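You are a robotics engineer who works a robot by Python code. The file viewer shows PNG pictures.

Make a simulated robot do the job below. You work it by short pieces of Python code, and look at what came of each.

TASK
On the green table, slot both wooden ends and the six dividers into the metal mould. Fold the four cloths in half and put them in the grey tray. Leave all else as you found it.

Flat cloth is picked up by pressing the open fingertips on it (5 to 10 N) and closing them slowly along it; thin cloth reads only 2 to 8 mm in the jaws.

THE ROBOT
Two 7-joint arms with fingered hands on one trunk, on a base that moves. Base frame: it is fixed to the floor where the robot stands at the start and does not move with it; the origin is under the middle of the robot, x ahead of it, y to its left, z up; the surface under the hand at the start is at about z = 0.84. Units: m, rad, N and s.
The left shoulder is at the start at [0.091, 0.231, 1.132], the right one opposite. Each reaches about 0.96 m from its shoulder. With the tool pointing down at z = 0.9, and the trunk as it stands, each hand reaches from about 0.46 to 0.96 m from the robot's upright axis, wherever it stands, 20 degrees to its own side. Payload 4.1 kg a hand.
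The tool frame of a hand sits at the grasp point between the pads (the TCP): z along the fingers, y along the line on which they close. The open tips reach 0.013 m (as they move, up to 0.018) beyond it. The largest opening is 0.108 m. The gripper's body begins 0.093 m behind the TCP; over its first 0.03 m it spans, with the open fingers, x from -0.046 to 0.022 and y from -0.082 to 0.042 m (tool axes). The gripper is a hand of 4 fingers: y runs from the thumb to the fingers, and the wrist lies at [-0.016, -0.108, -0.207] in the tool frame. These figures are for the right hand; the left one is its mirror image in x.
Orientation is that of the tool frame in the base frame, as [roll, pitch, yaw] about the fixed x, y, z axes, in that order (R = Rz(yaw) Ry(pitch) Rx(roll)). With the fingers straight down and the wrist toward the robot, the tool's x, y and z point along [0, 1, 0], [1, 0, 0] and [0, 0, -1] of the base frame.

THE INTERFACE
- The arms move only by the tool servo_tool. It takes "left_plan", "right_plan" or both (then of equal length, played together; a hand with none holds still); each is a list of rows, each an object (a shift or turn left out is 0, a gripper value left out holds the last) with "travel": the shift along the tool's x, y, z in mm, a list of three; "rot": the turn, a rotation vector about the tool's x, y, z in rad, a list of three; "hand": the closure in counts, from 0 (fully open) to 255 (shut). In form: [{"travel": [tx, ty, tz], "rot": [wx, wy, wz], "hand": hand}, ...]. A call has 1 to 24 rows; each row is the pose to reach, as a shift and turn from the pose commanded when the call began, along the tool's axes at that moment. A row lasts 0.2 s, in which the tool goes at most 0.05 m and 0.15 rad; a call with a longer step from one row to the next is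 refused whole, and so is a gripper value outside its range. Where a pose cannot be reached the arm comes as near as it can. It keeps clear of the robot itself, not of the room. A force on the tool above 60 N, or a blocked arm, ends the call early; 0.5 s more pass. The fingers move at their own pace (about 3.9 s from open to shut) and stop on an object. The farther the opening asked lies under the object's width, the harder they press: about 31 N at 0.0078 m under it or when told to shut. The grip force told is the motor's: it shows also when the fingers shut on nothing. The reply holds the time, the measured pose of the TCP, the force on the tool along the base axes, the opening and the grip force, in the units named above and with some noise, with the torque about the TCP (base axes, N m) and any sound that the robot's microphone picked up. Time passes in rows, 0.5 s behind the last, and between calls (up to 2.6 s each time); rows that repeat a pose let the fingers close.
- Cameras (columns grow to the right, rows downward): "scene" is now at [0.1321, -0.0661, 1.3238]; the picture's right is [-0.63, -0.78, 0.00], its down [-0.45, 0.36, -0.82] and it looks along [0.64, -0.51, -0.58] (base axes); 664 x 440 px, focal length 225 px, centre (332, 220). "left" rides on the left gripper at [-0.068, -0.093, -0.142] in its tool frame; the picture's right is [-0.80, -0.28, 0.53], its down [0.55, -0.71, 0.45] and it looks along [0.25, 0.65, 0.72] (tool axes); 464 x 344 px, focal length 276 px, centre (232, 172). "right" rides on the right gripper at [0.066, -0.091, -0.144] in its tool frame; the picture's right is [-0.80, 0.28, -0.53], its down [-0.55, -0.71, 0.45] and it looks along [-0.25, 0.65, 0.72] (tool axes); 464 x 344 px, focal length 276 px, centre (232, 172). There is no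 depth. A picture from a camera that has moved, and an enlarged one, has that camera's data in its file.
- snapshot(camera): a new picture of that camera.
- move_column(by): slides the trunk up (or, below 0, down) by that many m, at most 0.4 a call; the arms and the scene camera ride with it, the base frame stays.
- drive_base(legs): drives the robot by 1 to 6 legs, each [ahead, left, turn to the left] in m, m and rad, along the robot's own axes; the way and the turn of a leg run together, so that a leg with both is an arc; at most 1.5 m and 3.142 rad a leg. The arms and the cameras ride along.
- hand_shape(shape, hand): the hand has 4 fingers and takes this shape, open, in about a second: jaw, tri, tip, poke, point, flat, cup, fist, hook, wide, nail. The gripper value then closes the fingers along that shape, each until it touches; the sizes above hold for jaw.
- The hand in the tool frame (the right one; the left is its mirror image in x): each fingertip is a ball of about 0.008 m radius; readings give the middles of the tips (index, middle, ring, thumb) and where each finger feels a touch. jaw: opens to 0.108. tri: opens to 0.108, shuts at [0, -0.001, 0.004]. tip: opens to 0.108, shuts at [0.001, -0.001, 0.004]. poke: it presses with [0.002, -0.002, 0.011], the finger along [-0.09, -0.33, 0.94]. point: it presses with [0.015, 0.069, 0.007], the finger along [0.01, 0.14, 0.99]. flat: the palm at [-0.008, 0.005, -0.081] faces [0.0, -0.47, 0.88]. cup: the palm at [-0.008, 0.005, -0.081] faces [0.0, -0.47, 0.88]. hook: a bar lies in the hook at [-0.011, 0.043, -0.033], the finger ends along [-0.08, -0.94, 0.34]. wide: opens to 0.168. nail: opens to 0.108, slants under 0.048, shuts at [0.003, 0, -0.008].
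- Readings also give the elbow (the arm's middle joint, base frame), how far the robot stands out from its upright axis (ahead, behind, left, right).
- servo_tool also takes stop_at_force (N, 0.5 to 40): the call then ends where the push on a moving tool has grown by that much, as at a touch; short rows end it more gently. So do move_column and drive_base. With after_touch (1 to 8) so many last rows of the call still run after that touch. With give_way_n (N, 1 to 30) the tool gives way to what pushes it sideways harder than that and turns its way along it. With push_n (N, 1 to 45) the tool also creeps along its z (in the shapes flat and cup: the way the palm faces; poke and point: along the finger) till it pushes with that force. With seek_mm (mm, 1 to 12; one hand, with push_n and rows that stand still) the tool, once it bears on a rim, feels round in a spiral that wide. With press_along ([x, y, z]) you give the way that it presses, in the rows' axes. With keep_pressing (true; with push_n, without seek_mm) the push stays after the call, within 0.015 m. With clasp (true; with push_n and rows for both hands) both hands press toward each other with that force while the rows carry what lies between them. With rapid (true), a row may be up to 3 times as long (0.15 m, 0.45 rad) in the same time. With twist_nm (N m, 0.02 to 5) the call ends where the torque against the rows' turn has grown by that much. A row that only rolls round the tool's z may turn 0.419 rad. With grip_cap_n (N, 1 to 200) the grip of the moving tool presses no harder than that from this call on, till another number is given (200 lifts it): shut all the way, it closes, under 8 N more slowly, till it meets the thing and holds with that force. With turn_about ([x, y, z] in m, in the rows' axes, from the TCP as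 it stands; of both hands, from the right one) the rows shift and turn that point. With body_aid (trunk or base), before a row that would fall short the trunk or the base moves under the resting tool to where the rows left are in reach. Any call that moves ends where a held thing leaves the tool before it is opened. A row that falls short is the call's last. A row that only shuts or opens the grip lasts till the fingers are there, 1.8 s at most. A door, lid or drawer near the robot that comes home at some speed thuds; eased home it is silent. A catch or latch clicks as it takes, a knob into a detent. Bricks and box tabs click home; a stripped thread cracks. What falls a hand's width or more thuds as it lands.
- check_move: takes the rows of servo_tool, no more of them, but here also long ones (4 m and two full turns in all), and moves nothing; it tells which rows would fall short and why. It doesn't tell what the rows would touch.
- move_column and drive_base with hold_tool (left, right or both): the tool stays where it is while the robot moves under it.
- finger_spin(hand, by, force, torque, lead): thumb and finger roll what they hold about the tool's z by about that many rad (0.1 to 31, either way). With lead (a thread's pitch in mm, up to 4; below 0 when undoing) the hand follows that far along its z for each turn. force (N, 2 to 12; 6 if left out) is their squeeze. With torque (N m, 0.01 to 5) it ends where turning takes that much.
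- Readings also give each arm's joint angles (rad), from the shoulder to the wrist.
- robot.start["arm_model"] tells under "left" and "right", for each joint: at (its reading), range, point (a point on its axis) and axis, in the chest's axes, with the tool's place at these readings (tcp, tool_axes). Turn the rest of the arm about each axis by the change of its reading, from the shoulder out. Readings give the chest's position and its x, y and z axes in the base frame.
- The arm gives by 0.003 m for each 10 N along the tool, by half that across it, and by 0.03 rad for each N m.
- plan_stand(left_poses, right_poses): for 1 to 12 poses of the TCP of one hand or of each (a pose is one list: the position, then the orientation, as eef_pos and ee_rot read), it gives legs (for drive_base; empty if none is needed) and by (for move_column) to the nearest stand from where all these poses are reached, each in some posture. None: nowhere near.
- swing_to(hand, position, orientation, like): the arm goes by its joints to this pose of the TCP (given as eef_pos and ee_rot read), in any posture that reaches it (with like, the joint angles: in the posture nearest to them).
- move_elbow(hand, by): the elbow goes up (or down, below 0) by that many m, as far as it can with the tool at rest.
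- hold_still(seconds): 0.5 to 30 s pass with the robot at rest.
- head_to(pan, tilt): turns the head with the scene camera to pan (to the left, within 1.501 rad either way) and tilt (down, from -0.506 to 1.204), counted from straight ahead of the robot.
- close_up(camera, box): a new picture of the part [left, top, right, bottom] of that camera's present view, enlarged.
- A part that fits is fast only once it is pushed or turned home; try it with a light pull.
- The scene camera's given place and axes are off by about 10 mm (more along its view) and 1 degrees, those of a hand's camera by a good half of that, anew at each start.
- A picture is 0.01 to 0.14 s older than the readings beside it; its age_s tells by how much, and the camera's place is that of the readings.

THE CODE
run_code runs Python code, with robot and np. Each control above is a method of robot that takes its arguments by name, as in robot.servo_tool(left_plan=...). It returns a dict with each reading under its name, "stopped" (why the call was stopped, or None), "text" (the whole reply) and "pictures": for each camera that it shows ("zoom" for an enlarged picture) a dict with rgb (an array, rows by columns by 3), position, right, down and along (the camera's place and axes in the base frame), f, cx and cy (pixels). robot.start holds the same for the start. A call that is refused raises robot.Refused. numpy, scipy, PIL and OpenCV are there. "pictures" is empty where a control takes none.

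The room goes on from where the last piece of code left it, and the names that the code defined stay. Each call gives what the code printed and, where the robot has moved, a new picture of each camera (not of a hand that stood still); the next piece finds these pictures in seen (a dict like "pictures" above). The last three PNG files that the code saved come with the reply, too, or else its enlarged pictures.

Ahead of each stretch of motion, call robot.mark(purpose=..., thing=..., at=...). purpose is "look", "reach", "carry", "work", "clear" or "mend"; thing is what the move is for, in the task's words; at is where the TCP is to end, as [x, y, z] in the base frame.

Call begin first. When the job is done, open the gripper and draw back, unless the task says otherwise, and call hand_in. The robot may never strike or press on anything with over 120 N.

Request:
begin()

```text
The code runs in /workdir/runs/start0.
time_s: 0.0
left_eef_pos: [0.6338, -0.1057, 1.0521]
left_ee_rot: [-3.14, -0.002, 1.571]
left_ft_force: [0.0, 0.0, 0.0]
left_ft_torque: [0.0, 0.0, 0.0]
left_width: 0.1076
left_finger_force: 0.1
left_shape: jaw
left_fingertips: [[-0.0097, 0.061, 0.0041], [0.0096, 0.0615, 0.0037], [0.0282, 0.0619, -0.0001], [0.0075, -0.0605, 0.002]]
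left_joint angles: [1.852, 0.49, -1.265, 1.379, -1.883, 1.494, -1.854]
left_elbow: [0.455, 0.238, 1.254]
right_eef_pos: [0.3684, -0.553, 1.0057]
right_ee_rot: [-3.14, 0.0, 1.571]
right_ft_force: [0.0, 0.0, 0.0]
right_ft_torque: [0.0, 0.0, 0.0]
right_width: 0.1079
right_finger_force: 0.1
right_shape: jaw
right_fingertips: [[0.0093, 0.0602, 0.004], [-0.01, 0.0619, 0.0039], [-0.0278, 0.0624, -0.0007], [-0.0063, -0.0604, 0.0019]]
right_joint angles: [-0.564, 1.255, 1.037, 2.356, 1.485, -1.478, 0.394]
right_elbow: [-0.035, -0.604, 1.036]
trunk travel left (down, up): [-0.612, 0.328]
robot x, y, heading: [-0.0011, 0.0006, 0.002]
stands out: [0.72, 0.29, 0.32, 0.67]
chest position: [0.0032, -0.0026, 1.1048]
chest axes: [[1.0, 0.0, -0.0029], [0.0, 1.0, 0.0024], [0.0029, -0.0024, 1.0]]
head pan, tilt: [-0.677, 0.611]
at 0 s; pictures: scene, right, left
```

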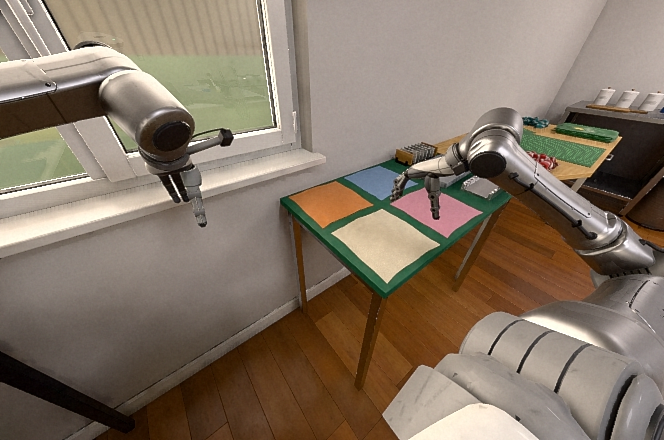

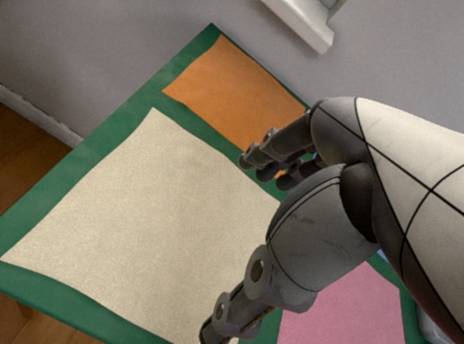

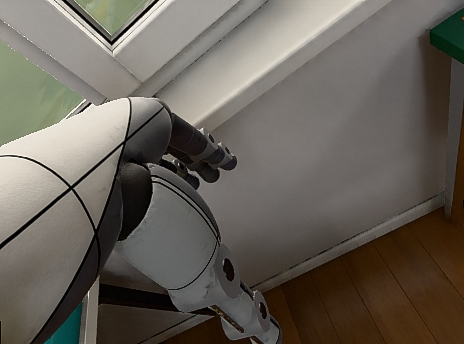

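```python
import numpy as np, json
from PIL import Image
print(robot.start.keys())
print({k:v for k,v in robot.start['pictures']['scene'].items() if k!='rgb'})
print(robot.start['arm_model'])
r=robot.close_up(camera='scene',box=[260,120,530,300])
print(r.keys(), r['text'])
r=robot.close_up(camera='scene',box=[380,125,520,215])
```

```text
dict_keys(['stopped', 'text', 'time_s', 'left_eef_pos', 'left_ee_rot', 'left_ft_force', 'left_ft_torque', 'left_width', 'left_finger_force', 'left_shape', 'left_fingertips', 'left_joint angles', 'left_elbow', 'right_eef_pos', 'right_ee_rot', 'right_ft_force', 'right_ft_torque', 'right_width', 'right_finger_force', 'right_shape', 'right_fingertips', 'right_joint angles', 'right_elbow', 'trunk travel left (down, up)', 'robot x, y, heading', 'stands out', 'chest position', 'chest axes', 'head pan, tilt', 'pictures', 'arm_model'])
{'position': array([ 0.1321, -0.0661,  1.3238]), 'right': array([-0.6268, -0.7792,  0.    ]), 'down': array([-0.4494,  0.3615, -0.8169]), 'along': array([ 0.6365, -0.512 , -0.5768]), 'f': 224.8, 'cx': 332.0, 'cy': 220.0, 'age_s': 0.031}
{'left': {'at': [1.85197, 0.49096, -1.26536, 1.37916, -1.88391, 1.49348, -1.85371], 'range': [[-1.15192, 2.96706], [-0.40143, 2.56563], [-2.56563, 2.56563], [0.03491, 2.51327], [-2.86234, 2.86234], [-2.00713, 2.00713], [-3.00197, 3.00197]], 'point': [[0.0668, 0.1683, 0.0001], [0.0876, 0.2337, 0.0265], [0.1958, 0.2454, 0.0632], [0.4513, 0.2412, 0.1502], [0.5082, 0.1492, 0.1714], [0.5186, -0.0839, 0.1582], [0.5518, -0.084, 0.1144]], 'axis': [[0.0009, -0.956, -0.2932], [-0.2801, -0.2817, 0.9177], [-0.9424, -0.1015, -0.3188], [0.3222, -0.0183, -0.9465], [-0.2681, 0.9571, -0.1097], [0.7645, 0.2807, 0.5803], [-0.6051, 0.0024, 0.7961]], 'slides': [False, False, False, False, False, False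, False], 'tcp': [0.6276, -0.1007, -0.0483], 'tool_axes': [[0.0002, 1.0, -0.0029], [1.0, -0.0002, 0.0041], [0.0041, -0.0029, -1.0]]}, 'right': {'at': [-0.56444, 1.25472, 1.03603, 2.35602, 1.48562, -1.47829, 0.39514], 'range': [[-1.15192, 2.96706], [-0.40143, 2.56563], [-2.56563, 2.56563], [0.03491, 2.51327], [-2.86234, 2.86234], [-2.00713, 2.00713], [-3.00197, 3.00197]], 'point': [[0.0668, -0.163, 0.0009], [0.0551, -0.2356, 0.0042], [0.0197, -0.3418, -0.0215], [-0.0376, -0.6015, -0.0671], [0.0566, -0.5899, -0.0111], [0.2534, -0.5635, 0.1124], [0.2867, -0.5637, 0.0686]], 'axis': [[-0.0009, -0.9546, 0.2978], [-0.8464, 0.1593, 0.5082], [-0.3085, -0.9245, -0.2239], [-0.507, -0.0394, 0.8611], [0.7873, 0.3854, 0.4812], [0.3064, -0.9219, 0.237], [0.6055, -0.0034, -0.7959]], 'slides': [False, False, False, False, False, False, False], 'tcp': [0.3625, -0.5482, -0.0941], 'tool_axes': [[-0.0001, 1.0, -0.0043], [1.0, 0.0001, 0.0046], [0.0046, -0.0043, -1.0]]}}
dict_keys(['stopped', 'text', '2.44 times; it has an f, cx and cy of its own', 'pictures']) 2.44 times; it has an f, cx and cy of its own
at 0 s; pictures: 002_zoom.png, 003_zoom.png
```

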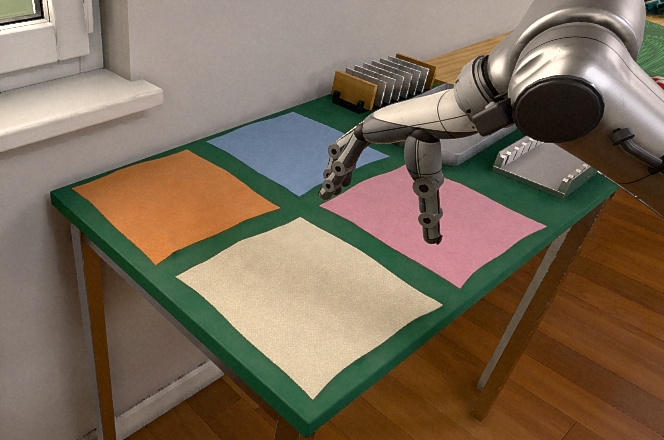

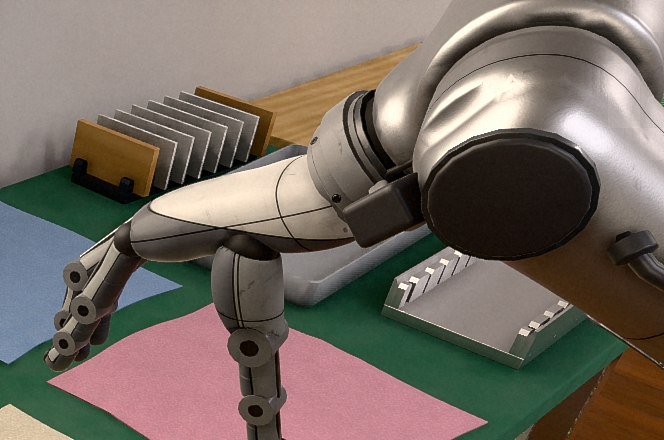

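```python
import cv2
from scipy.spatial.transform import Rotation as Rot
np.set_printoptions(precision=4,suppress=True)
def ray(p,u,v):
    d=np.array(p['along'])+np.array(p['right'])*(u-p['cx'])/p['f']+np.array(p['down'])*(v-p['cy'])/p['f']
    return np.array(p['position']),d/np.linalg.norm(d)
def onz(p,u,v,z):
    o,d=ray(p,u,v); return o+d*(z-o[2])/d[2]
def proj(p,X):
    d=np.array(X)-np.array(p['position']); z=d@np.array(p['along'])
    return np.array([p['cx']+p['f']*(d@np.array(p['right']))/z,p['cy']+p['f']*(d@np.array(p['down']))/z])
S0=robot.start['pictures']['scene']
z1=robot.close_up(camera='scene',box=[260,120,530,300])['pictures']['zoom']
for n,(u,v) in dict(tl=(51,192),tn=(312,424),tr=(619,186),o1=(72,189),o2=(189,150),o3=(280,208),o4=(156,264),c1=(176,277),c2=(299,217),c3=(443,305),c4=(312,399),p1=(320,206),p3=(546,227),p4=(460,288),b1=(206,141),b2=(293,112),b3=(389,156),b4=(298,196),m1=(493,170),m2=(563,197),rack=(335,103),rack2=(362,113)).items():
    print(n,onz(z1,u,v,0.84))
R0=robot.start['pictures']['right']
for n,(u,v) in dict(tl=(211,23),o1=(221,35),o4=(162,90),c1=(153,107),c4=(0,260)).items():
    print(n,onz(R0,u,v,0.84))
```

```text
tl [ 0.9314 -0.4214  0.84  ]
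tn [ 0.3252 -0.4009  0.84  ]
tr [ 0.311 -1.227  0.84 ]
o1 [ 0.9175 -0.4557  0.84  ]
o2 [ 0.9093 -0.7198  0.84  ]
o3 [ 0.6411 -0.6961  0.84  ]
o4 [ 0.6475 -0.4397  0.84  ]
c1 [ 0.6057 -0.4435  0.84  ]
c2 [ 0.6022 -0.6993  0.84  ]
c3 [ 0.3386 -0.6812  0.84  ]
c4 [ 0.3463 -0.4262  0.84  ]
p1 [ 0.6031 -0.7537  0.84  ]
p3 [ 0.3349 -0.984   0.84  ]
p4 [ 0.3426 -0.7321  0.84  ]
b1 [ 0.9201 -0.7748  0.84  ]
b2 [ 0.9134 -1.0365  0.84  ]
b3 [ 0.6406 -1.0104  0.84  ]
b4 [ 0.6488 -0.7503  0.84  ]
m1 [ 0.4829 -1.1118  0.84  ]
m2 [ 0.3577 -1.1067  0.84  ]
rack [ 0.8884 -1.1584  0.84  ]
rack2 [ 0.8095 -1.156   0.84  ]
tl [ 0.8824 -0.4216  0.84  ]
o1 [ 0.8698 -0.4533  0.84  ]
o4 [ 0.6162 -0.4364  0.84  ]
c1 [ 0.5749 -0.4426  0.84  ]
c4 [ 0.3216 -0.4283  0.84  ]
at 0 s; pictures: 004_zoom.png
```

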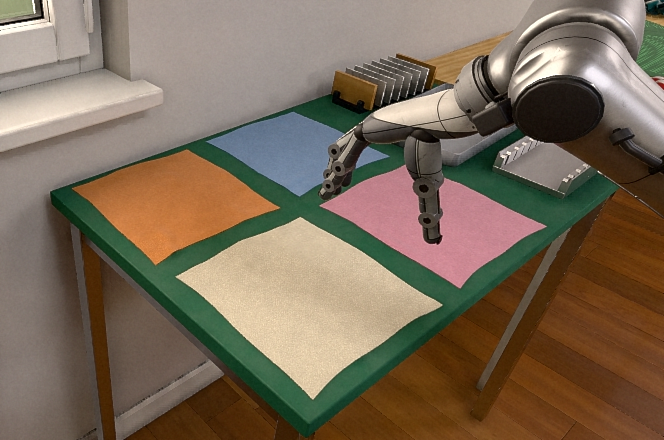

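```python
robot.mark(purpose='look',thing='green table and the floor before it',at=[0.368,-0.553,1.006])
r=robot.head_to(pan=-1.45,tilt=0.75)
print(r['text'])
```

```text
time_s: 1.5
left_eef_pos: [0.6334, -0.1056, 1.0521]
left_ee_rot: [-3.138, -0.004, 1.571]
left_ft_force: [0.0, 0.0, 0.1]
left_ft_torque: [0.02, 0.02, 0.0]
left_width: 0.1076
left_finger_force: 0.0
left_shape: jaw
left_fingertips: [[-0.0097, 0.061, 0.0041], [0.0096, 0.0615, 0.0037], [0.0282, 0.0619, -0.0001], [0.0075, -0.0605, 0.002]]
left_joint angles: [1.852, 0.49, -1.265, 1.379, -1.883, 1.494, -1.854]
left_elbow: [0.455, 0.238, 1.254]
right_eef_pos: [0.368, -0.5528, 1.0054]
right_ee_rot: [-3.14, -0.002, 1.571]
right_ft_force: [-0.3, 0.1, 0.4]
right_ft_torque: [-0.09, -0.06, -0.07]
right_width: 0.1079
right_finger_force: 0.0
right_shape: jaw
right_fingertips: [[0.0093, 0.0602, 0.004], [-0.01, 0.0619, 0.0039], [-0.0278, 0.0624, -0.0007], [-0.0063, -0.0604, 0.0019]]
right_joint angles: [-0.565, 1.255, 1.037, 2.356, 1.487, -1.478, 0.396]
right_elbow: [-0.035, -0.604, 1.036]
trunk travel left (down, up): [-0.612, 0.328]
robot x, y, heading: [-0.0011, 0.0006, 0.002]
stands out: [0.72, 0.29, 0.32, 0.67]
chest position: [0.0032, -0.0027, 1.1048]
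chest axes: [[1.0, 0.0, -0.0029], [0.0, 1.0, 0.0024], [0.0029, -0.0024, 1.0]]
head pan, tilt: [-1.449, 0.75]
at 2 s; pictures: scene
```

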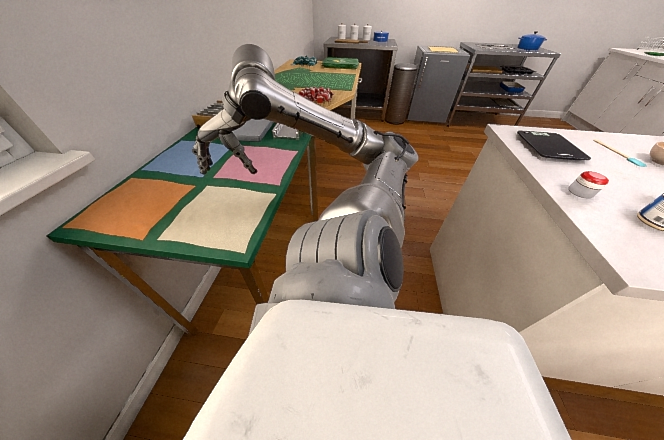

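```python
S1=seen['scene']
print({k:v for k,v in S1.items() if k!='rgb'})
for n,(u,v,z) in dict(islfloor=(431,249,0),islfloor2=(443,314,0),isltop=(486,125,0.9),isltop2=(612,291,0.9),isltop3=(664,298,0.9),tn=(247,263,.84),tl=(47,236,.84),tr=(314,133,.84),leg=(314,220,0),leg2=(191,334,0),wt=(358,97,.75),wt2=(362,62,.75)).items():
    print(n,onz(S1,u,v,z))
r=robot.close_up(camera='scene',box=[170,60,380,200])
r=robot.close_up(camera='scene',box=[30,110,340,315])
```

```text
{'position': array([ 0.0652, -0.0963,  1.3103]), 'right': array([-0.9925, -0.122 ,  0.0026]), 'down': array([-0.0853,  0.6789, -0.7292]), 'along': array([ 0.0872, -0.724 , -0.6843]), 'f': 224.8, 'cx': 332.0, 'cy': 220.0, 'age_s': 0.024}
islfloor [-0.5432 -1.2598  0.    ]
islfloor2 [-0.5164 -0.7599  0.    ]
isltop [-0.5449 -1.2959  0.9   ]
isltop2 [-0.4642 -0.3941  0.9   ]
isltop3 [-0.5538 -0.3902  0.9   ]
tn [ 0.3196 -0.4088  0.84  ]
tl [ 0.917  -0.4276  0.84  ]
tr [ 0.2986 -1.2384  0.84  ]
leg [ 0.3842 -1.4635  0.    ]
leg2 [ 0.8924 -0.4726  0.    ]
wt [ 0.1027 -2.2776  0.75  ]
wt2 [ 0.1132 -4.0752  0.75  ]
at 2 s; pictures: 007_zoom.png, 008_zoom.png
```

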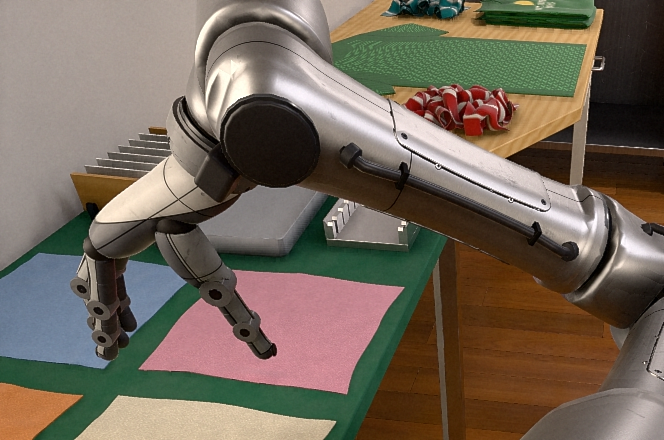

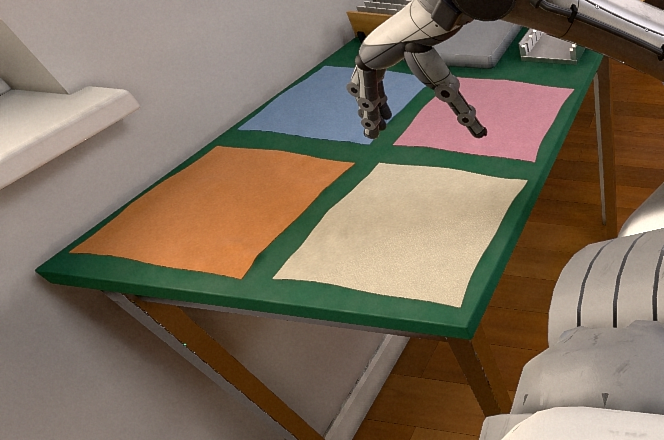

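```python
for yaw in [0,np.pi/2,np.pi]:
    poses=[[x,y,z,np.pi,0,yaw] for x in (0.83,0.40) for y in (-1.11,-1.30) for z in (0.90,1.0)]
    for hand in ('right_poses','left_poses'):
        try:
            r=robot.plan_stand(**{hand:poses}); print(yaw,hand,r['text'])
        except Exception as e: print(yaw,hand,e)
```

```text
0 right_poses legs: [[0.15, -0.825, 0.0], [0.0, 0.0, 0.262]]
by: 0.3
0 left_poses legs: [[0.225, -0.825, 0.0], [0.0, 0.0, -0.524]]
by: 0.0
1.5707963267948966 right_poses legs: [[0.225, -0.75, 0.0], [0.0, 0.0, 0.524]]
by: 0.0
1.5707963267948966 left_poses legs: [[0.15, -0.9, 0.0], [0.0, 0.0, -1.047]]
by: 0.0
3.141592653589793 right_poses legs: [[0.3, -0.9, 0.0]]
by: 0.3
3.141592653589793 left_poses legs: [[0.15, -0.9, 0.0], [0.0, 0.0, -1.571]]
by: 0.0
at 2 s; pictures: scene
```

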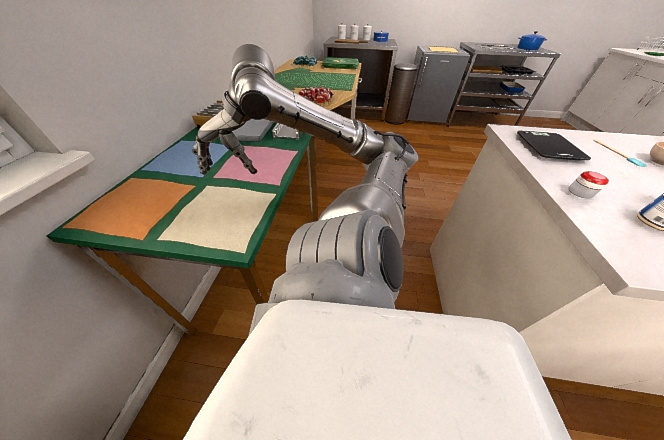

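```python
from scipy.optimize import least_squares
AM=robot.start['arm_model']
def fk(hand,q,pts=False):
    m=AM[hand]; R=np.eye(3); t=np.zeros(3); P=[]
    for i in range(7):
        a=np.array(m['axis'][i]);a=a/np.linalg.norm(a); p=np.array(m['point'][i])
        P.append(R@p+t)
        Ri=Rot.from_rotvec(a*(q[i]-m['at'][i])).as_matrix()
        t=R@(p-Ri@p)+t; R=R@Ri
    pos=R@np.array(m['tcp'])+t; Rt=R@np.array(m['tool_axes']).T
    return (pos,Rt,np.array(P)) if pts else (pos,Rt)
def Rz(a): return Rot.from_euler('z',a).as_matrix()
def RPY(e): return Rot.from_euler('xyz',e).as_matrix()
def toRPY(R): return Rot.from_matrix(R).as_euler('xyz')
rng=np.random.default_rng(0)
def ik(hand,pos,R,base,chz=1.105,q0=None,n=6,marg=0.05):
    Rb=Rz(base[2]); c=np.array([base[0],base[1],chz])+Rb@np.array([0.004,-0.003,0])
    p=Rb.T@(np.array(pos)-c); Rl=Rb.T@R
    rg=np.array(AM[hand]['range']); lo=rg[:,0]+marg; hi=rg[:,1]-marg
    out=[]
    for k in range(n):
        s=np.clip(q0 if (k==0 and q0 is not None) else (AM[hand]['at'] if k==0 else rng.uniform(lo,hi)),lo+1e-3,hi-1e-3)
        def f(q):
            a,b=fk(hand,q); return np.r_[(a-p)*3,Rot.from_matrix(b@Rl.T).as_rotvec(),0.002*(q-s)]
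        r=least_squares(f,s,bounds=(lo,hi),max_nfev=60)
        a,b=fk(hand,r.x); e=np.linalg.norm(a-p); er=Rot.from_matrix(b@Rl.T).magnitude()
        out.append((e+er/3,r.x))
        if out[-1][0]<1e-3 and q0 is not None: break
    out.sort(key=lambda x:x[0]); return out
import time
t=time.time()
for hand,base in [('right',(0,-0.95,0)),('right',(0,-0.8,0)),('right',(0,-1.1,0)),('left',(0,-1.1,0)),('left',(0,-1.3,0))]:
  for yaw in [0,np.pi/2,np.pi]:
    res=[]
    for x in (0.83,0.40):
        for y in (-1.11,-1.30):
            o=ik(hand,[x,y,0.91],RPY([np.pi,0,yaw]),base,n=3); res.append(round(o[0][0],3))
    print(hand,base,round(yaw,2),res)
print(time.time()-t)
```

```text
right (0, -0.95, 0) 0 [np.float64(0.018), np.float64(0.0), np.float64(0.0), np.float64(0.0)]
right (0, -0.95, 0) 1.57 [np.float64(0.0), np.float64(0.0), np.float64(0.136), np.float64(0.09)]
right (0, -0.95, 0) 3.14 [np.float64(0.03), np.float64(0.067), np.float64(0.0), np.float64(0.0)]
right (0, -0.8, 0) 0 [np.float64(0.0), np.float64(0.012), np.float64(0.021), np.float64(0.0)]
right (0, -0.8, 0) 1.57 [np.float64(0.0), np.float64(0.0), np.float64(0.0), np.float64(0.0)]
right (0, -0.8, 0) 3.14 [np.float64(0.055), np.float64(0.13), np.float64(0.0), np.float64(0.0)]
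right (0, -1.1, 0) 0 [np.float64(0.075), np.float64(0.008), np.float64(0.276), np.float64(0.029)]
right (0, -1.1, 0) 1.57 [np.float64(0.0), np.float64(0.0), np.float64(0.094), np.float64(0.127)]
right (0, -1.1, 0) 3.14 [np.float64(0.039), np.float64(0.033), np.float64(0.0), np.float64(0.025)]
left (0, -1.1, 0) 0 [np.float64(0.043), np.float64(0.106), np.float64(0.0), np.float64(0.0)]
left (0, -1.1, 0) 1.57 [np.float64(0.0), np.float64(0.031), np.float64(0.0), np.float64(0.0)]
left (0, -1.1, 0) 3.14 [np.float64(0.097), np.float64(0.198), np.float64(0.0), np.float64(0.0)]
left (0, -1.3, 0) 0 [np.float64(0.032), np.float64(0.054), np.float64(0.0), np.float64(0.0)]
left (0, -1.3, 0) 1.57 [np.float64(0.0), np.float64(0.0), np.float64(0.049), np.float64(0.0)]
left (0, -1.3, 0) 3.14 [np.float64(0.01), np.float64(0.079), np.float64(0.0), np.float64(0.0)]
8.16700291633606
at 2 s; pictures: none, as the robot has not moved
```

```python
robot.mark(purpose='reach',thing='wooden ends and dividers',at=[0.34,-1.47,1.005])
r=robot.head_to(pan=-0.55,tilt=0.72)
r=robot.drive_base(legs=[[-0.03,-0.92,0]])
print(r['text'])
```

```text
time_s: 8.8
left_eef_pos: [0.601, -1.0355, 1.052]
left_ee_rot: [-3.138, -0.003, 1.566]
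left_ft_force: [1.5, 0.9, -0.1]
left_ft_torque: [-0.19, 0.27, -0.07]
left_width: 0.1076
left_finger_force: 0.0
left_shape: jaw
left_fingertips: [[-0.0097, 0.061, 0.0041], [0.0096, 0.0615, 0.0037], [0.0282, 0.0619, -0.0001], [0.0075, -0.0605, 0.002]]
left_joint angles: [1.852, 0.489, -1.265, 1.377, -1.883, 1.494, -1.855]
left_elbow: [0.424, -0.69, 1.254]
right_eef_pos: [0.3334, -1.4812, 1.0053]
right_ee_rot: [-3.14, -0.002, 1.566]
right_ft_force: [-1.1, -0.1, 0.7]
right_ft_torque: [-0.18, -0.26, -0.04]
right_width: 0.1079
right_finger_force: 0.1
right_shape: jaw
right_fingertips: [[0.0093, 0.0602, 0.004], [-0.01, 0.0619, 0.0039], [-0.0278, 0.0624, -0.0007], [-0.0063, -0.0604, 0.0019]]
right_joint angles: [-0.564, 1.255, 1.035, 2.354, 1.487, -1.478, 0.394]
right_elbow: [-0.07, -1.53, 1.036]
trunk travel left (down, up): [-0.612, 0.328]
robot x, y, heading: [-0.033, -0.9278, -0.006]
stands out: [0.72, 0.29, 0.32, 0.68]
chest position: [-0.029, -0.9289, 1.1048]
chest axes: [[1.0, -0.0051, -0.0029], [0.0051, 1.0, 0.0028], [0.0029, -0.0028, 1.0]]
head pan, tilt: [-0.55, 0.721]
at 9 s; pictures: scene, right, left
```

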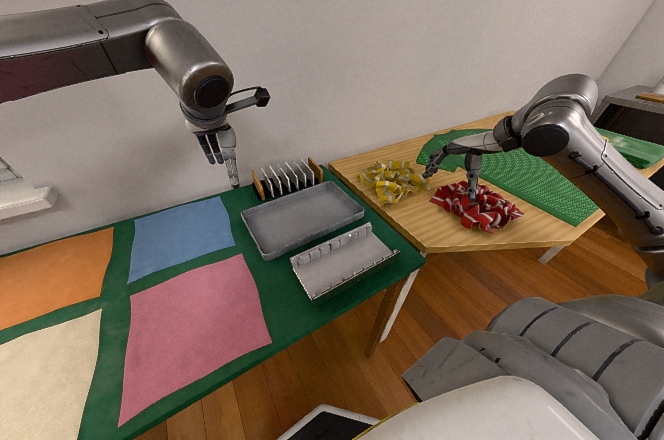

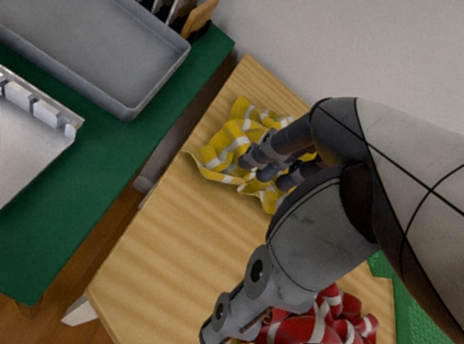

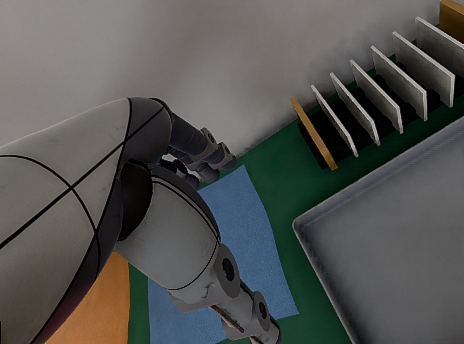

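```python
S2=seen['scene']; L2=seen['left']; R2=seen['right']
zm=robot.close_up(camera='scene',box=[285,215,405,310])['pictures']['zoom']
zr=robot.close_up(camera='scene',box=[235,145,345,218])['pictures']['zoom']
zl=robot.close_up(camera='left',box=[270,0,464,180])['pictures']['zoom']
for p in (zm,zr,zl): print(p['rgb'].shape,{k:v for k,v in p.items() if k!='rgb'})
```

```text
(440, 664, 3) {'position': array([ 0.1027, -0.98  ,  1.3131]), 'right': array([-0.5275, -0.8495, -0.0008]), 'down': array([-0.5625,  0.3501, -0.749 ]), 'along': array([ 0.6366, -0.3947, -0.6625]), 'f': 1041.2, 'cx': 271.8, 'cy': 23.2, 'age_s': 0.036}
(440, 664, 3) {'position': array([ 0.1027, -0.98  ,  1.3131]), 'right': array([-0.5275, -0.8495, -0.0008]), 'down': array([-0.5625,  0.3501, -0.749 ]), 'along': array([ 0.6366, -0.3947, -0.6625]), 'f': 1355.0, 'cx': 585.2, 'cy': 452.1, 'age_s': 0.036}
(344, 464, 3) {'position': array([ 0.5078, -1.1032,  1.1939]), 'right': array([-0.2881, -0.7938, -0.5357]), 'down': array([-0.7033,  0.555 , -0.4443]), 'along': array([ 0.6499,  0.2487, -0.7181]), 'f': 527.0, 'cx': 20.6, 'cy': 328.7, 'age_s': 0.043}
at 9 s; pictures: 019_zoom.png, 020_zoom.png, 021_zoom.png
```

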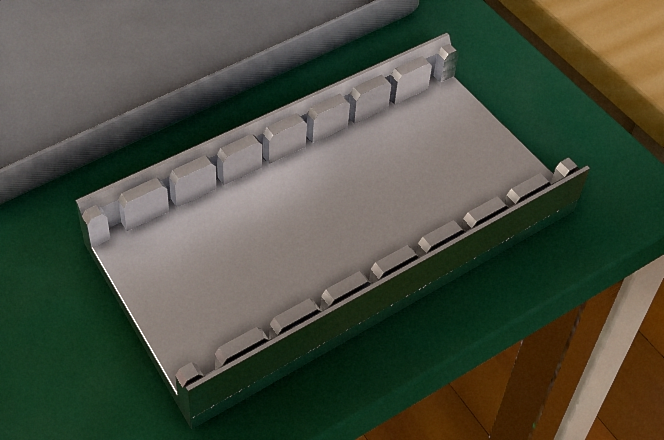

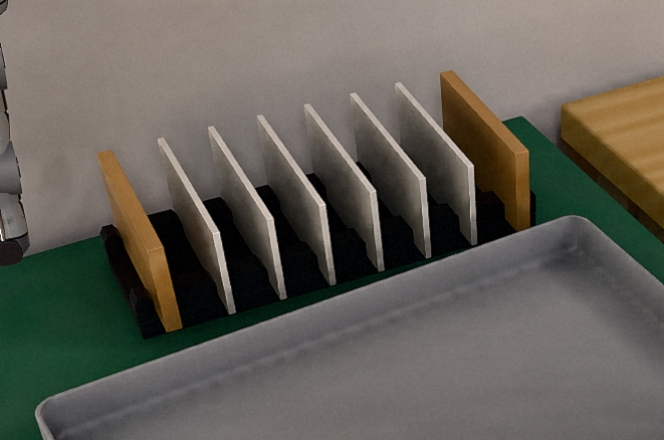

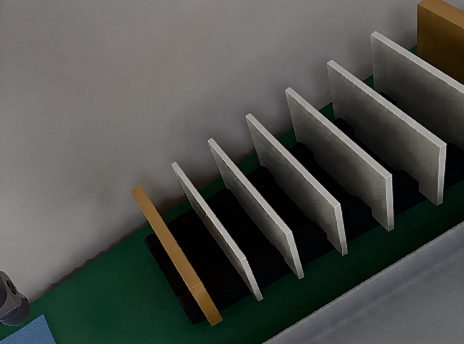

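```python
zm1=robot.close_up(camera='scene',box=[280,237,365,307])['pictures']['zoom']
zm2=robot.close_up(camera='scene',box=[330,212,415,282])['pictures']['zoom']
zr2=robot.close_up(camera='right',box=[0,40,130,220])['pictures']['zoom']
for p in (zm1,zm2,zr2): print(p['rgb'].shape,{k:v for k,v in p.items() if k in('f','cx','cy')})
```

```text
(440, 664, 3) {'f': 1413.1, 'cx': 391.7, 'cy': -106.9}
(440, 664, 3) {'f': 1413.1, 'cx': 77.4, 'cy': 50.3}
(344, 464, 3) {'f': 527.0, 'cx': 443.4, 'cy': 252.3}
at 9 s; pictures: 022_zoom.png, 023_zoom.png, 024_zoom.png
```

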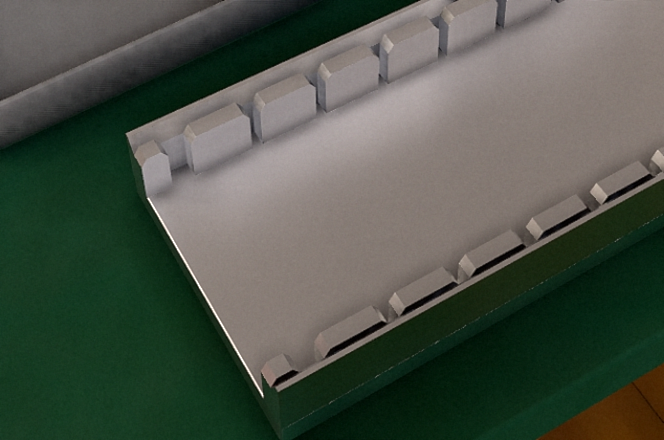

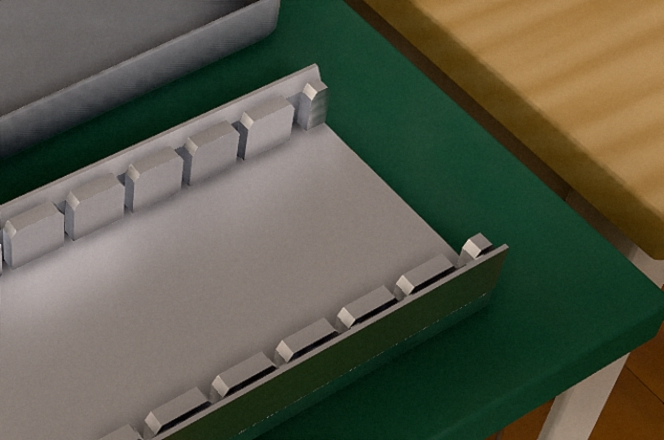

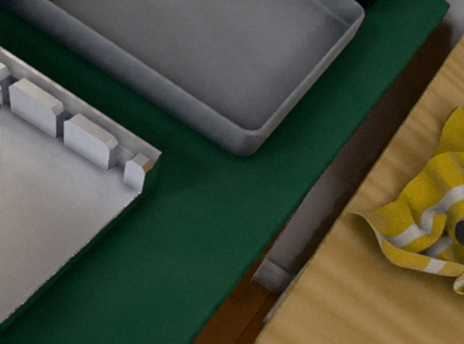

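```python
def tri(obs):
    A=np.zeros((3,3));b=np.zeros(3)
    for p,u,v in obs:
        o,d=ray(p,u,v); M=np.eye(3)-np.outer(d,d); A+=M;b+=M@o
    X=np.linalg.solve(A,b)
    return X,[np.round(np.linalg.norm((np.eye(3)-np.outer(*[ray(p,u,v)[1]]*2))@(X-ray(p,u,v)[0])),4) for p,u,v in obs]
zr_tf=[(105,152),(162,139),(212,127),(261,116),(308,105),(354,94),(399,83),(447,71)]
zr_tn=[(156,248),(216,233),(270,219),(323,205),(374,191),(423,178),(471,165),(522,153)]
zr_bn=[(174,330),(232,313),(283,298),(333,284),(381,270),(428,257),(474,244)]
zl_tf=[(136,188),(175,163),(211,140),(250,115),(289,89),(331,62),(375,33)]
zl_tn=[(196,287),(246,260),(291,234),(338,206),(388,176),(442,145)]
zl_bn=[(216,324),(260,299),(301,277),(344,254),(391,229),(440,203)]
for A,B in ((zr_tf,zl_tf),(zr_tn,zl_tn),(zr_bn,zl_bn)):
    for a,b in zip(A,B): print(tri([(zr,*a),(zl,*b)]))
    print()
print(tri([(zm2,317,64),(zr2,162,152)]))
for z in (0.87,):
  for p,u,v in [(zm,76,199),(zm,448,33),(zm,189,391),(zm,590,167)]: print(onz(p,u,v,z))
for p,u,v in [(zm,191,427),(zm,573,210),(zm,92,247)]: print(onz(p,u,v,0.84))
```

```text
(array([ 0.7671, -1.114 ,  0.9604]), [np.float64(0.0142), np.float64(0.0142)])
(array([ 0.751 , -1.1393,  0.9702]), [np.float64(0.0126), np.float64(0.0126)])
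(array([ 0.738 , -1.1605,  0.9782]), [np.float64(0.0106), np.float64(0.0106)])
(array([ 0.7286, -1.1819,  0.9835]), [np.float64(0.0087), np.float64(0.0087)])
(array([ 0.7237, -1.2036,  0.9858]), [np.float64(0.0066), np.float64(0.0066)])
(array([ 0.7202, -1.2258,  0.9871]), [np.float64(0.0045), np.float64(0.0045)])
(array([ 0.7197, -1.2494,  0.9863]), [np.float64(0.0026), np.float64(0.0026)])

(array([ 0.685 , -1.1088,  0.9496]), [np.float64(0.0118), np.float64(0.0118)])
(array([ 0.6761, -1.1361,  0.9555]), [np.float64(0.0111), np.float64(0.0111)])
(array([ 0.6704, -1.1602,  0.9593]), [np.float64(0.0093), np.float64(0.0093)])
(array([ 0.6666, -1.1845,  0.9616]), [np.float64(0.0072), np.float64(0.0072)])
(array([ 0.664 , -1.209 ,  0.9629]), [np.float64(0.0054), np.float64(0.0054)])
(array([ 0.6616, -1.2335,  0.9635]), [np.float64(0.0038), np.float64(0.0038)])

(array([ 0.6901, -1.1085,  0.8974]), [np.float64(0.0116), np.float64(0.0116)])
(array([ 0.6846, -1.1374,  0.9018]), [np.float64(0.0107), np.float64(0.0107)])
(array([ 0.6789, -1.1623,  0.9062]), [np.float64(0.0094), np.float64(0.0094)])
(array([ 0.6743, -1.187 ,  0.909 ]), [np.float64(0.0078), np.float64(0.0078)])
(array([ 0.6698, -1.2116,  0.9119]), [np.float64(0.0068), np.float64(0.0068)])
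(array([ 0.6664, -1.2363,  0.9132]), [np.float64(0.0056), np.float64(0.0056)])

(array([ 0.4458, -1.3278,  0.8731]), [np.float64(0.0099), np.float64(0.0099)])
[ 0.4627 -1.0788  0.87  ]
[ 0.4613 -1.3341  0.87  ]
[ 0.3321 -1.0773  0.87  ]
[ 0.3327 -1.3304  0.87  ]
[ 0.3308 -1.0758  0.84  ]
[ 0.3301 -1.3228  0.84  ]
[ 0.4514 -1.0793  0.84  ]
at 9 s; pictures: none, as the robot has not moved
```

```python
from PIL import ImageDraw
import os
print(os.getcwd(), sorted(os.listdir('.')))
ST=r if 'left_eef_pos' in r else None
def tips(r,h):
    R=RPY(r[h+'_ee_rot']); return np.array(r[h+'_eef_pos'])+np.array(r[h+'_fingertips'])@R.T
def overlay(p,balls=(),pts=(),lines=(),scale=1.5,name='o.png',crop=None,gamma=1.0):
    a=p['rgb']
    if gamma!=1: a=(255*(a/255.)**gamma).astype(np.uint8)
    im=Image.fromarray(a)
    x0=y0=0
    if crop: im=im.crop(crop); x0,y0=crop[:2]
    im=im.resize((int(im.width*scale),int(im.height*scale)),Image.BICUBIC); d=ImageDraw.Draw(im)
    T=lambda X:(proj(p,X)-[x0,y0])*scale
    for X in balls:
        c=T(X); rr=0.008*p['f']/((np.array(X)-p['position'])@p['along'])*scale
        d.ellipse([c[0]-rr,c[1]-rr,c[0]+rr,c[1]+rr],outline=(255,255,0))
    for X in pts:
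        c=T(X); d.line([c[0]-4,c[1],c[0]+4,c[1]],fill=(255,0,0)); d.line([c[0],c[1]-4,c[0],c[1]+4],fill=(255,0,0))
    for A,B in lines: d.line([*T(A),*T(B)],fill=(0,255,255))
    im.save(name)
zfl=robot.close_up(camera='scene',box=[175,120,285,193])['pictures']['zoom']
zfr=robot.close_up(camera='scene',box=[400,135,510,208])['pictures']['zoom']
overlay(zfl,balls=tips(ST,'left'),name='a.png',gamma=0.7)
overlay(zfr,balls=tips(ST,'right'),name='b.png',gamma=0.7)
overlay(L2,balls=tips(ST,'left'),name='c.png',scale=2,gamma=0.7)
```

```text
/workdir/runs/start0 ['.link', '.mark', '.new', '.shown', 'now.json', 'pics', 'printed.txt']
at 9 s; pictures: a.png, b.png, c.png
```

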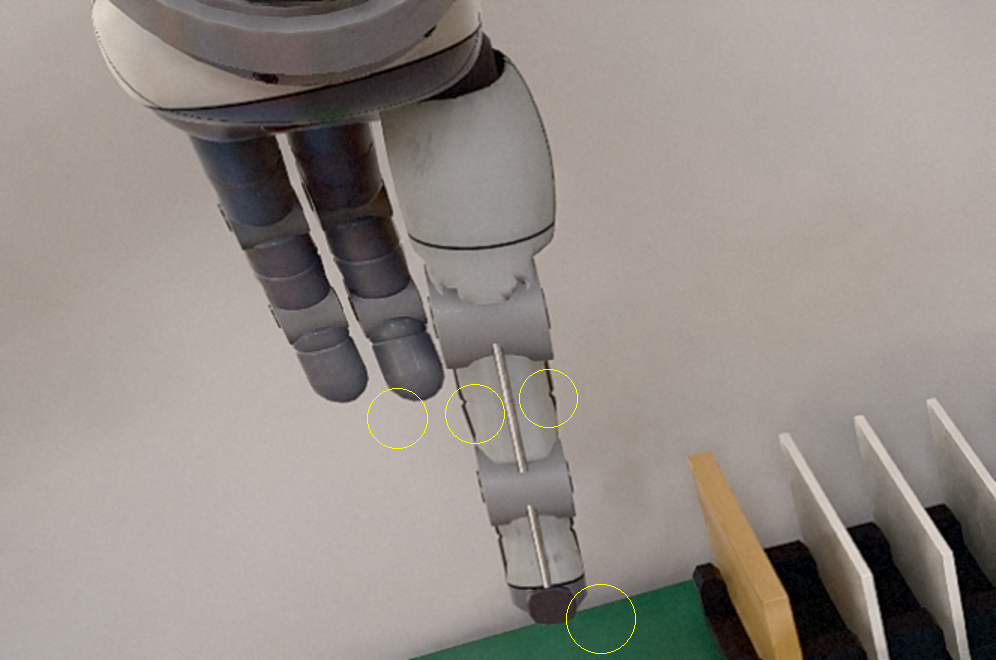

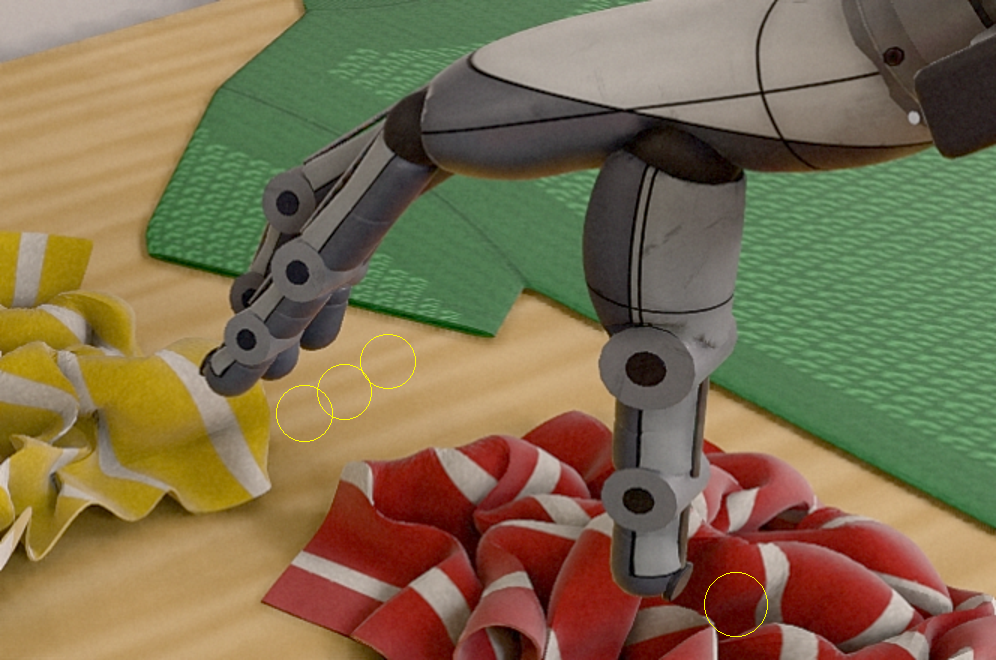

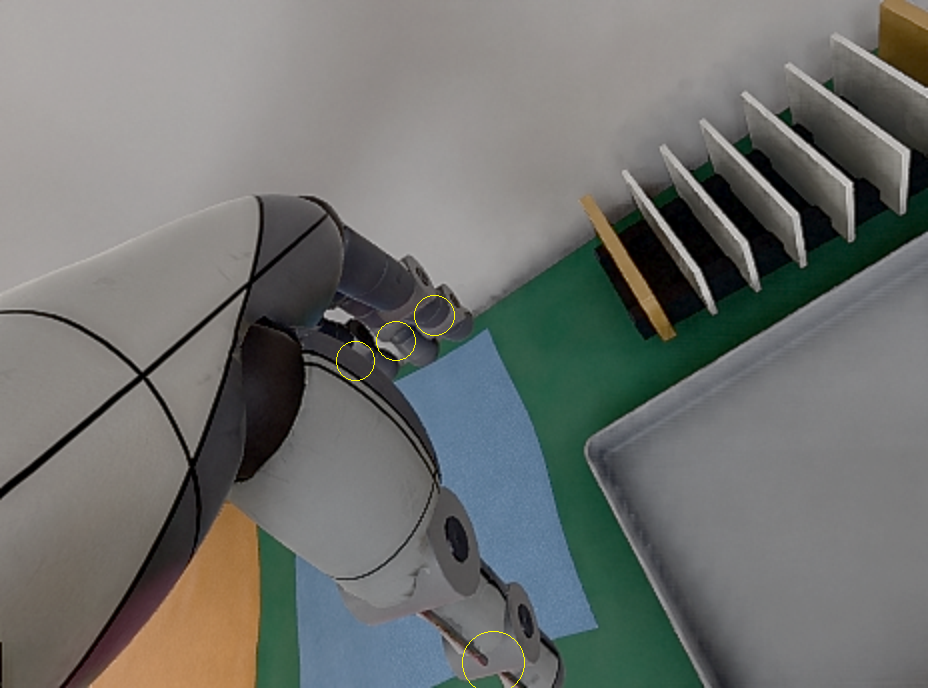

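```python
zhl=robot.close_up(camera='left',box=[170,110,300,207])['pictures']['zoom']
zhr=robot.close_up(camera='right',box=[210,110,340,207])['pictures']['zoom']
zc=robot.close_up(camera='scene',box=[100,180,300,313])['pictures']['zoom']
overlay(zhl,balls=tips(ST,'left'),name='a.png',gamma=0.6,scale=2)
overlay(zhr,balls=tips(ST,'right'),name='b.png',gamma=0.6,scale=2)
overlay(zc,name='c.png',scale=1.5)
print(sorted(os.listdir('pics')))
```

```text
['000_left.json', '000_left.png', '000_right.json', '000_right.png', '000_scene.json', '000_scene.png', '001_left.json', '001_left.png', '001_right.json', '001_right.png', '001_scene.json', '001_scene.png', '002_zoom.json', '002_zoom.png', '003_zoom.json', '003_zoom.png', '004_zoom.json', '004_zoom.png', '006_left.json', '006_left.png', '006_right.json', '006_right.png', '006_scene.json', '006_scene.png', '007_zoom.json', '007_zoom.png', '008_zoom.json', '008_zoom.png', '015_left.json', '015_left.png', '015_right.json', '015_right.png', '015_scene.json', '015_scene.png', '018_left.json', '018_left.png', '018_right.json', '018_right.png', '018_scene.json', '018_scene.png', '019_zoom.json', '019_zoom.png', '020_zoom.json', '020_zoom.png', '021_zoom.json', '021_zoom.png', '022_zoom.json', '022_zoom.png', '023_zoom.json', '023_zoom.png', '024_zoom.json', '024_zoom.png', '025_zoom.json', '025_zoom.png', '026_zoom.json', '026_zoom.png', '027_zoom.json', '027_zoom.png', '028_zoom.json', '028_zoom.png', '029_zoom.json', '029_zoom.png']
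at 9 s; pictures: a.png, b.png, c.png
```

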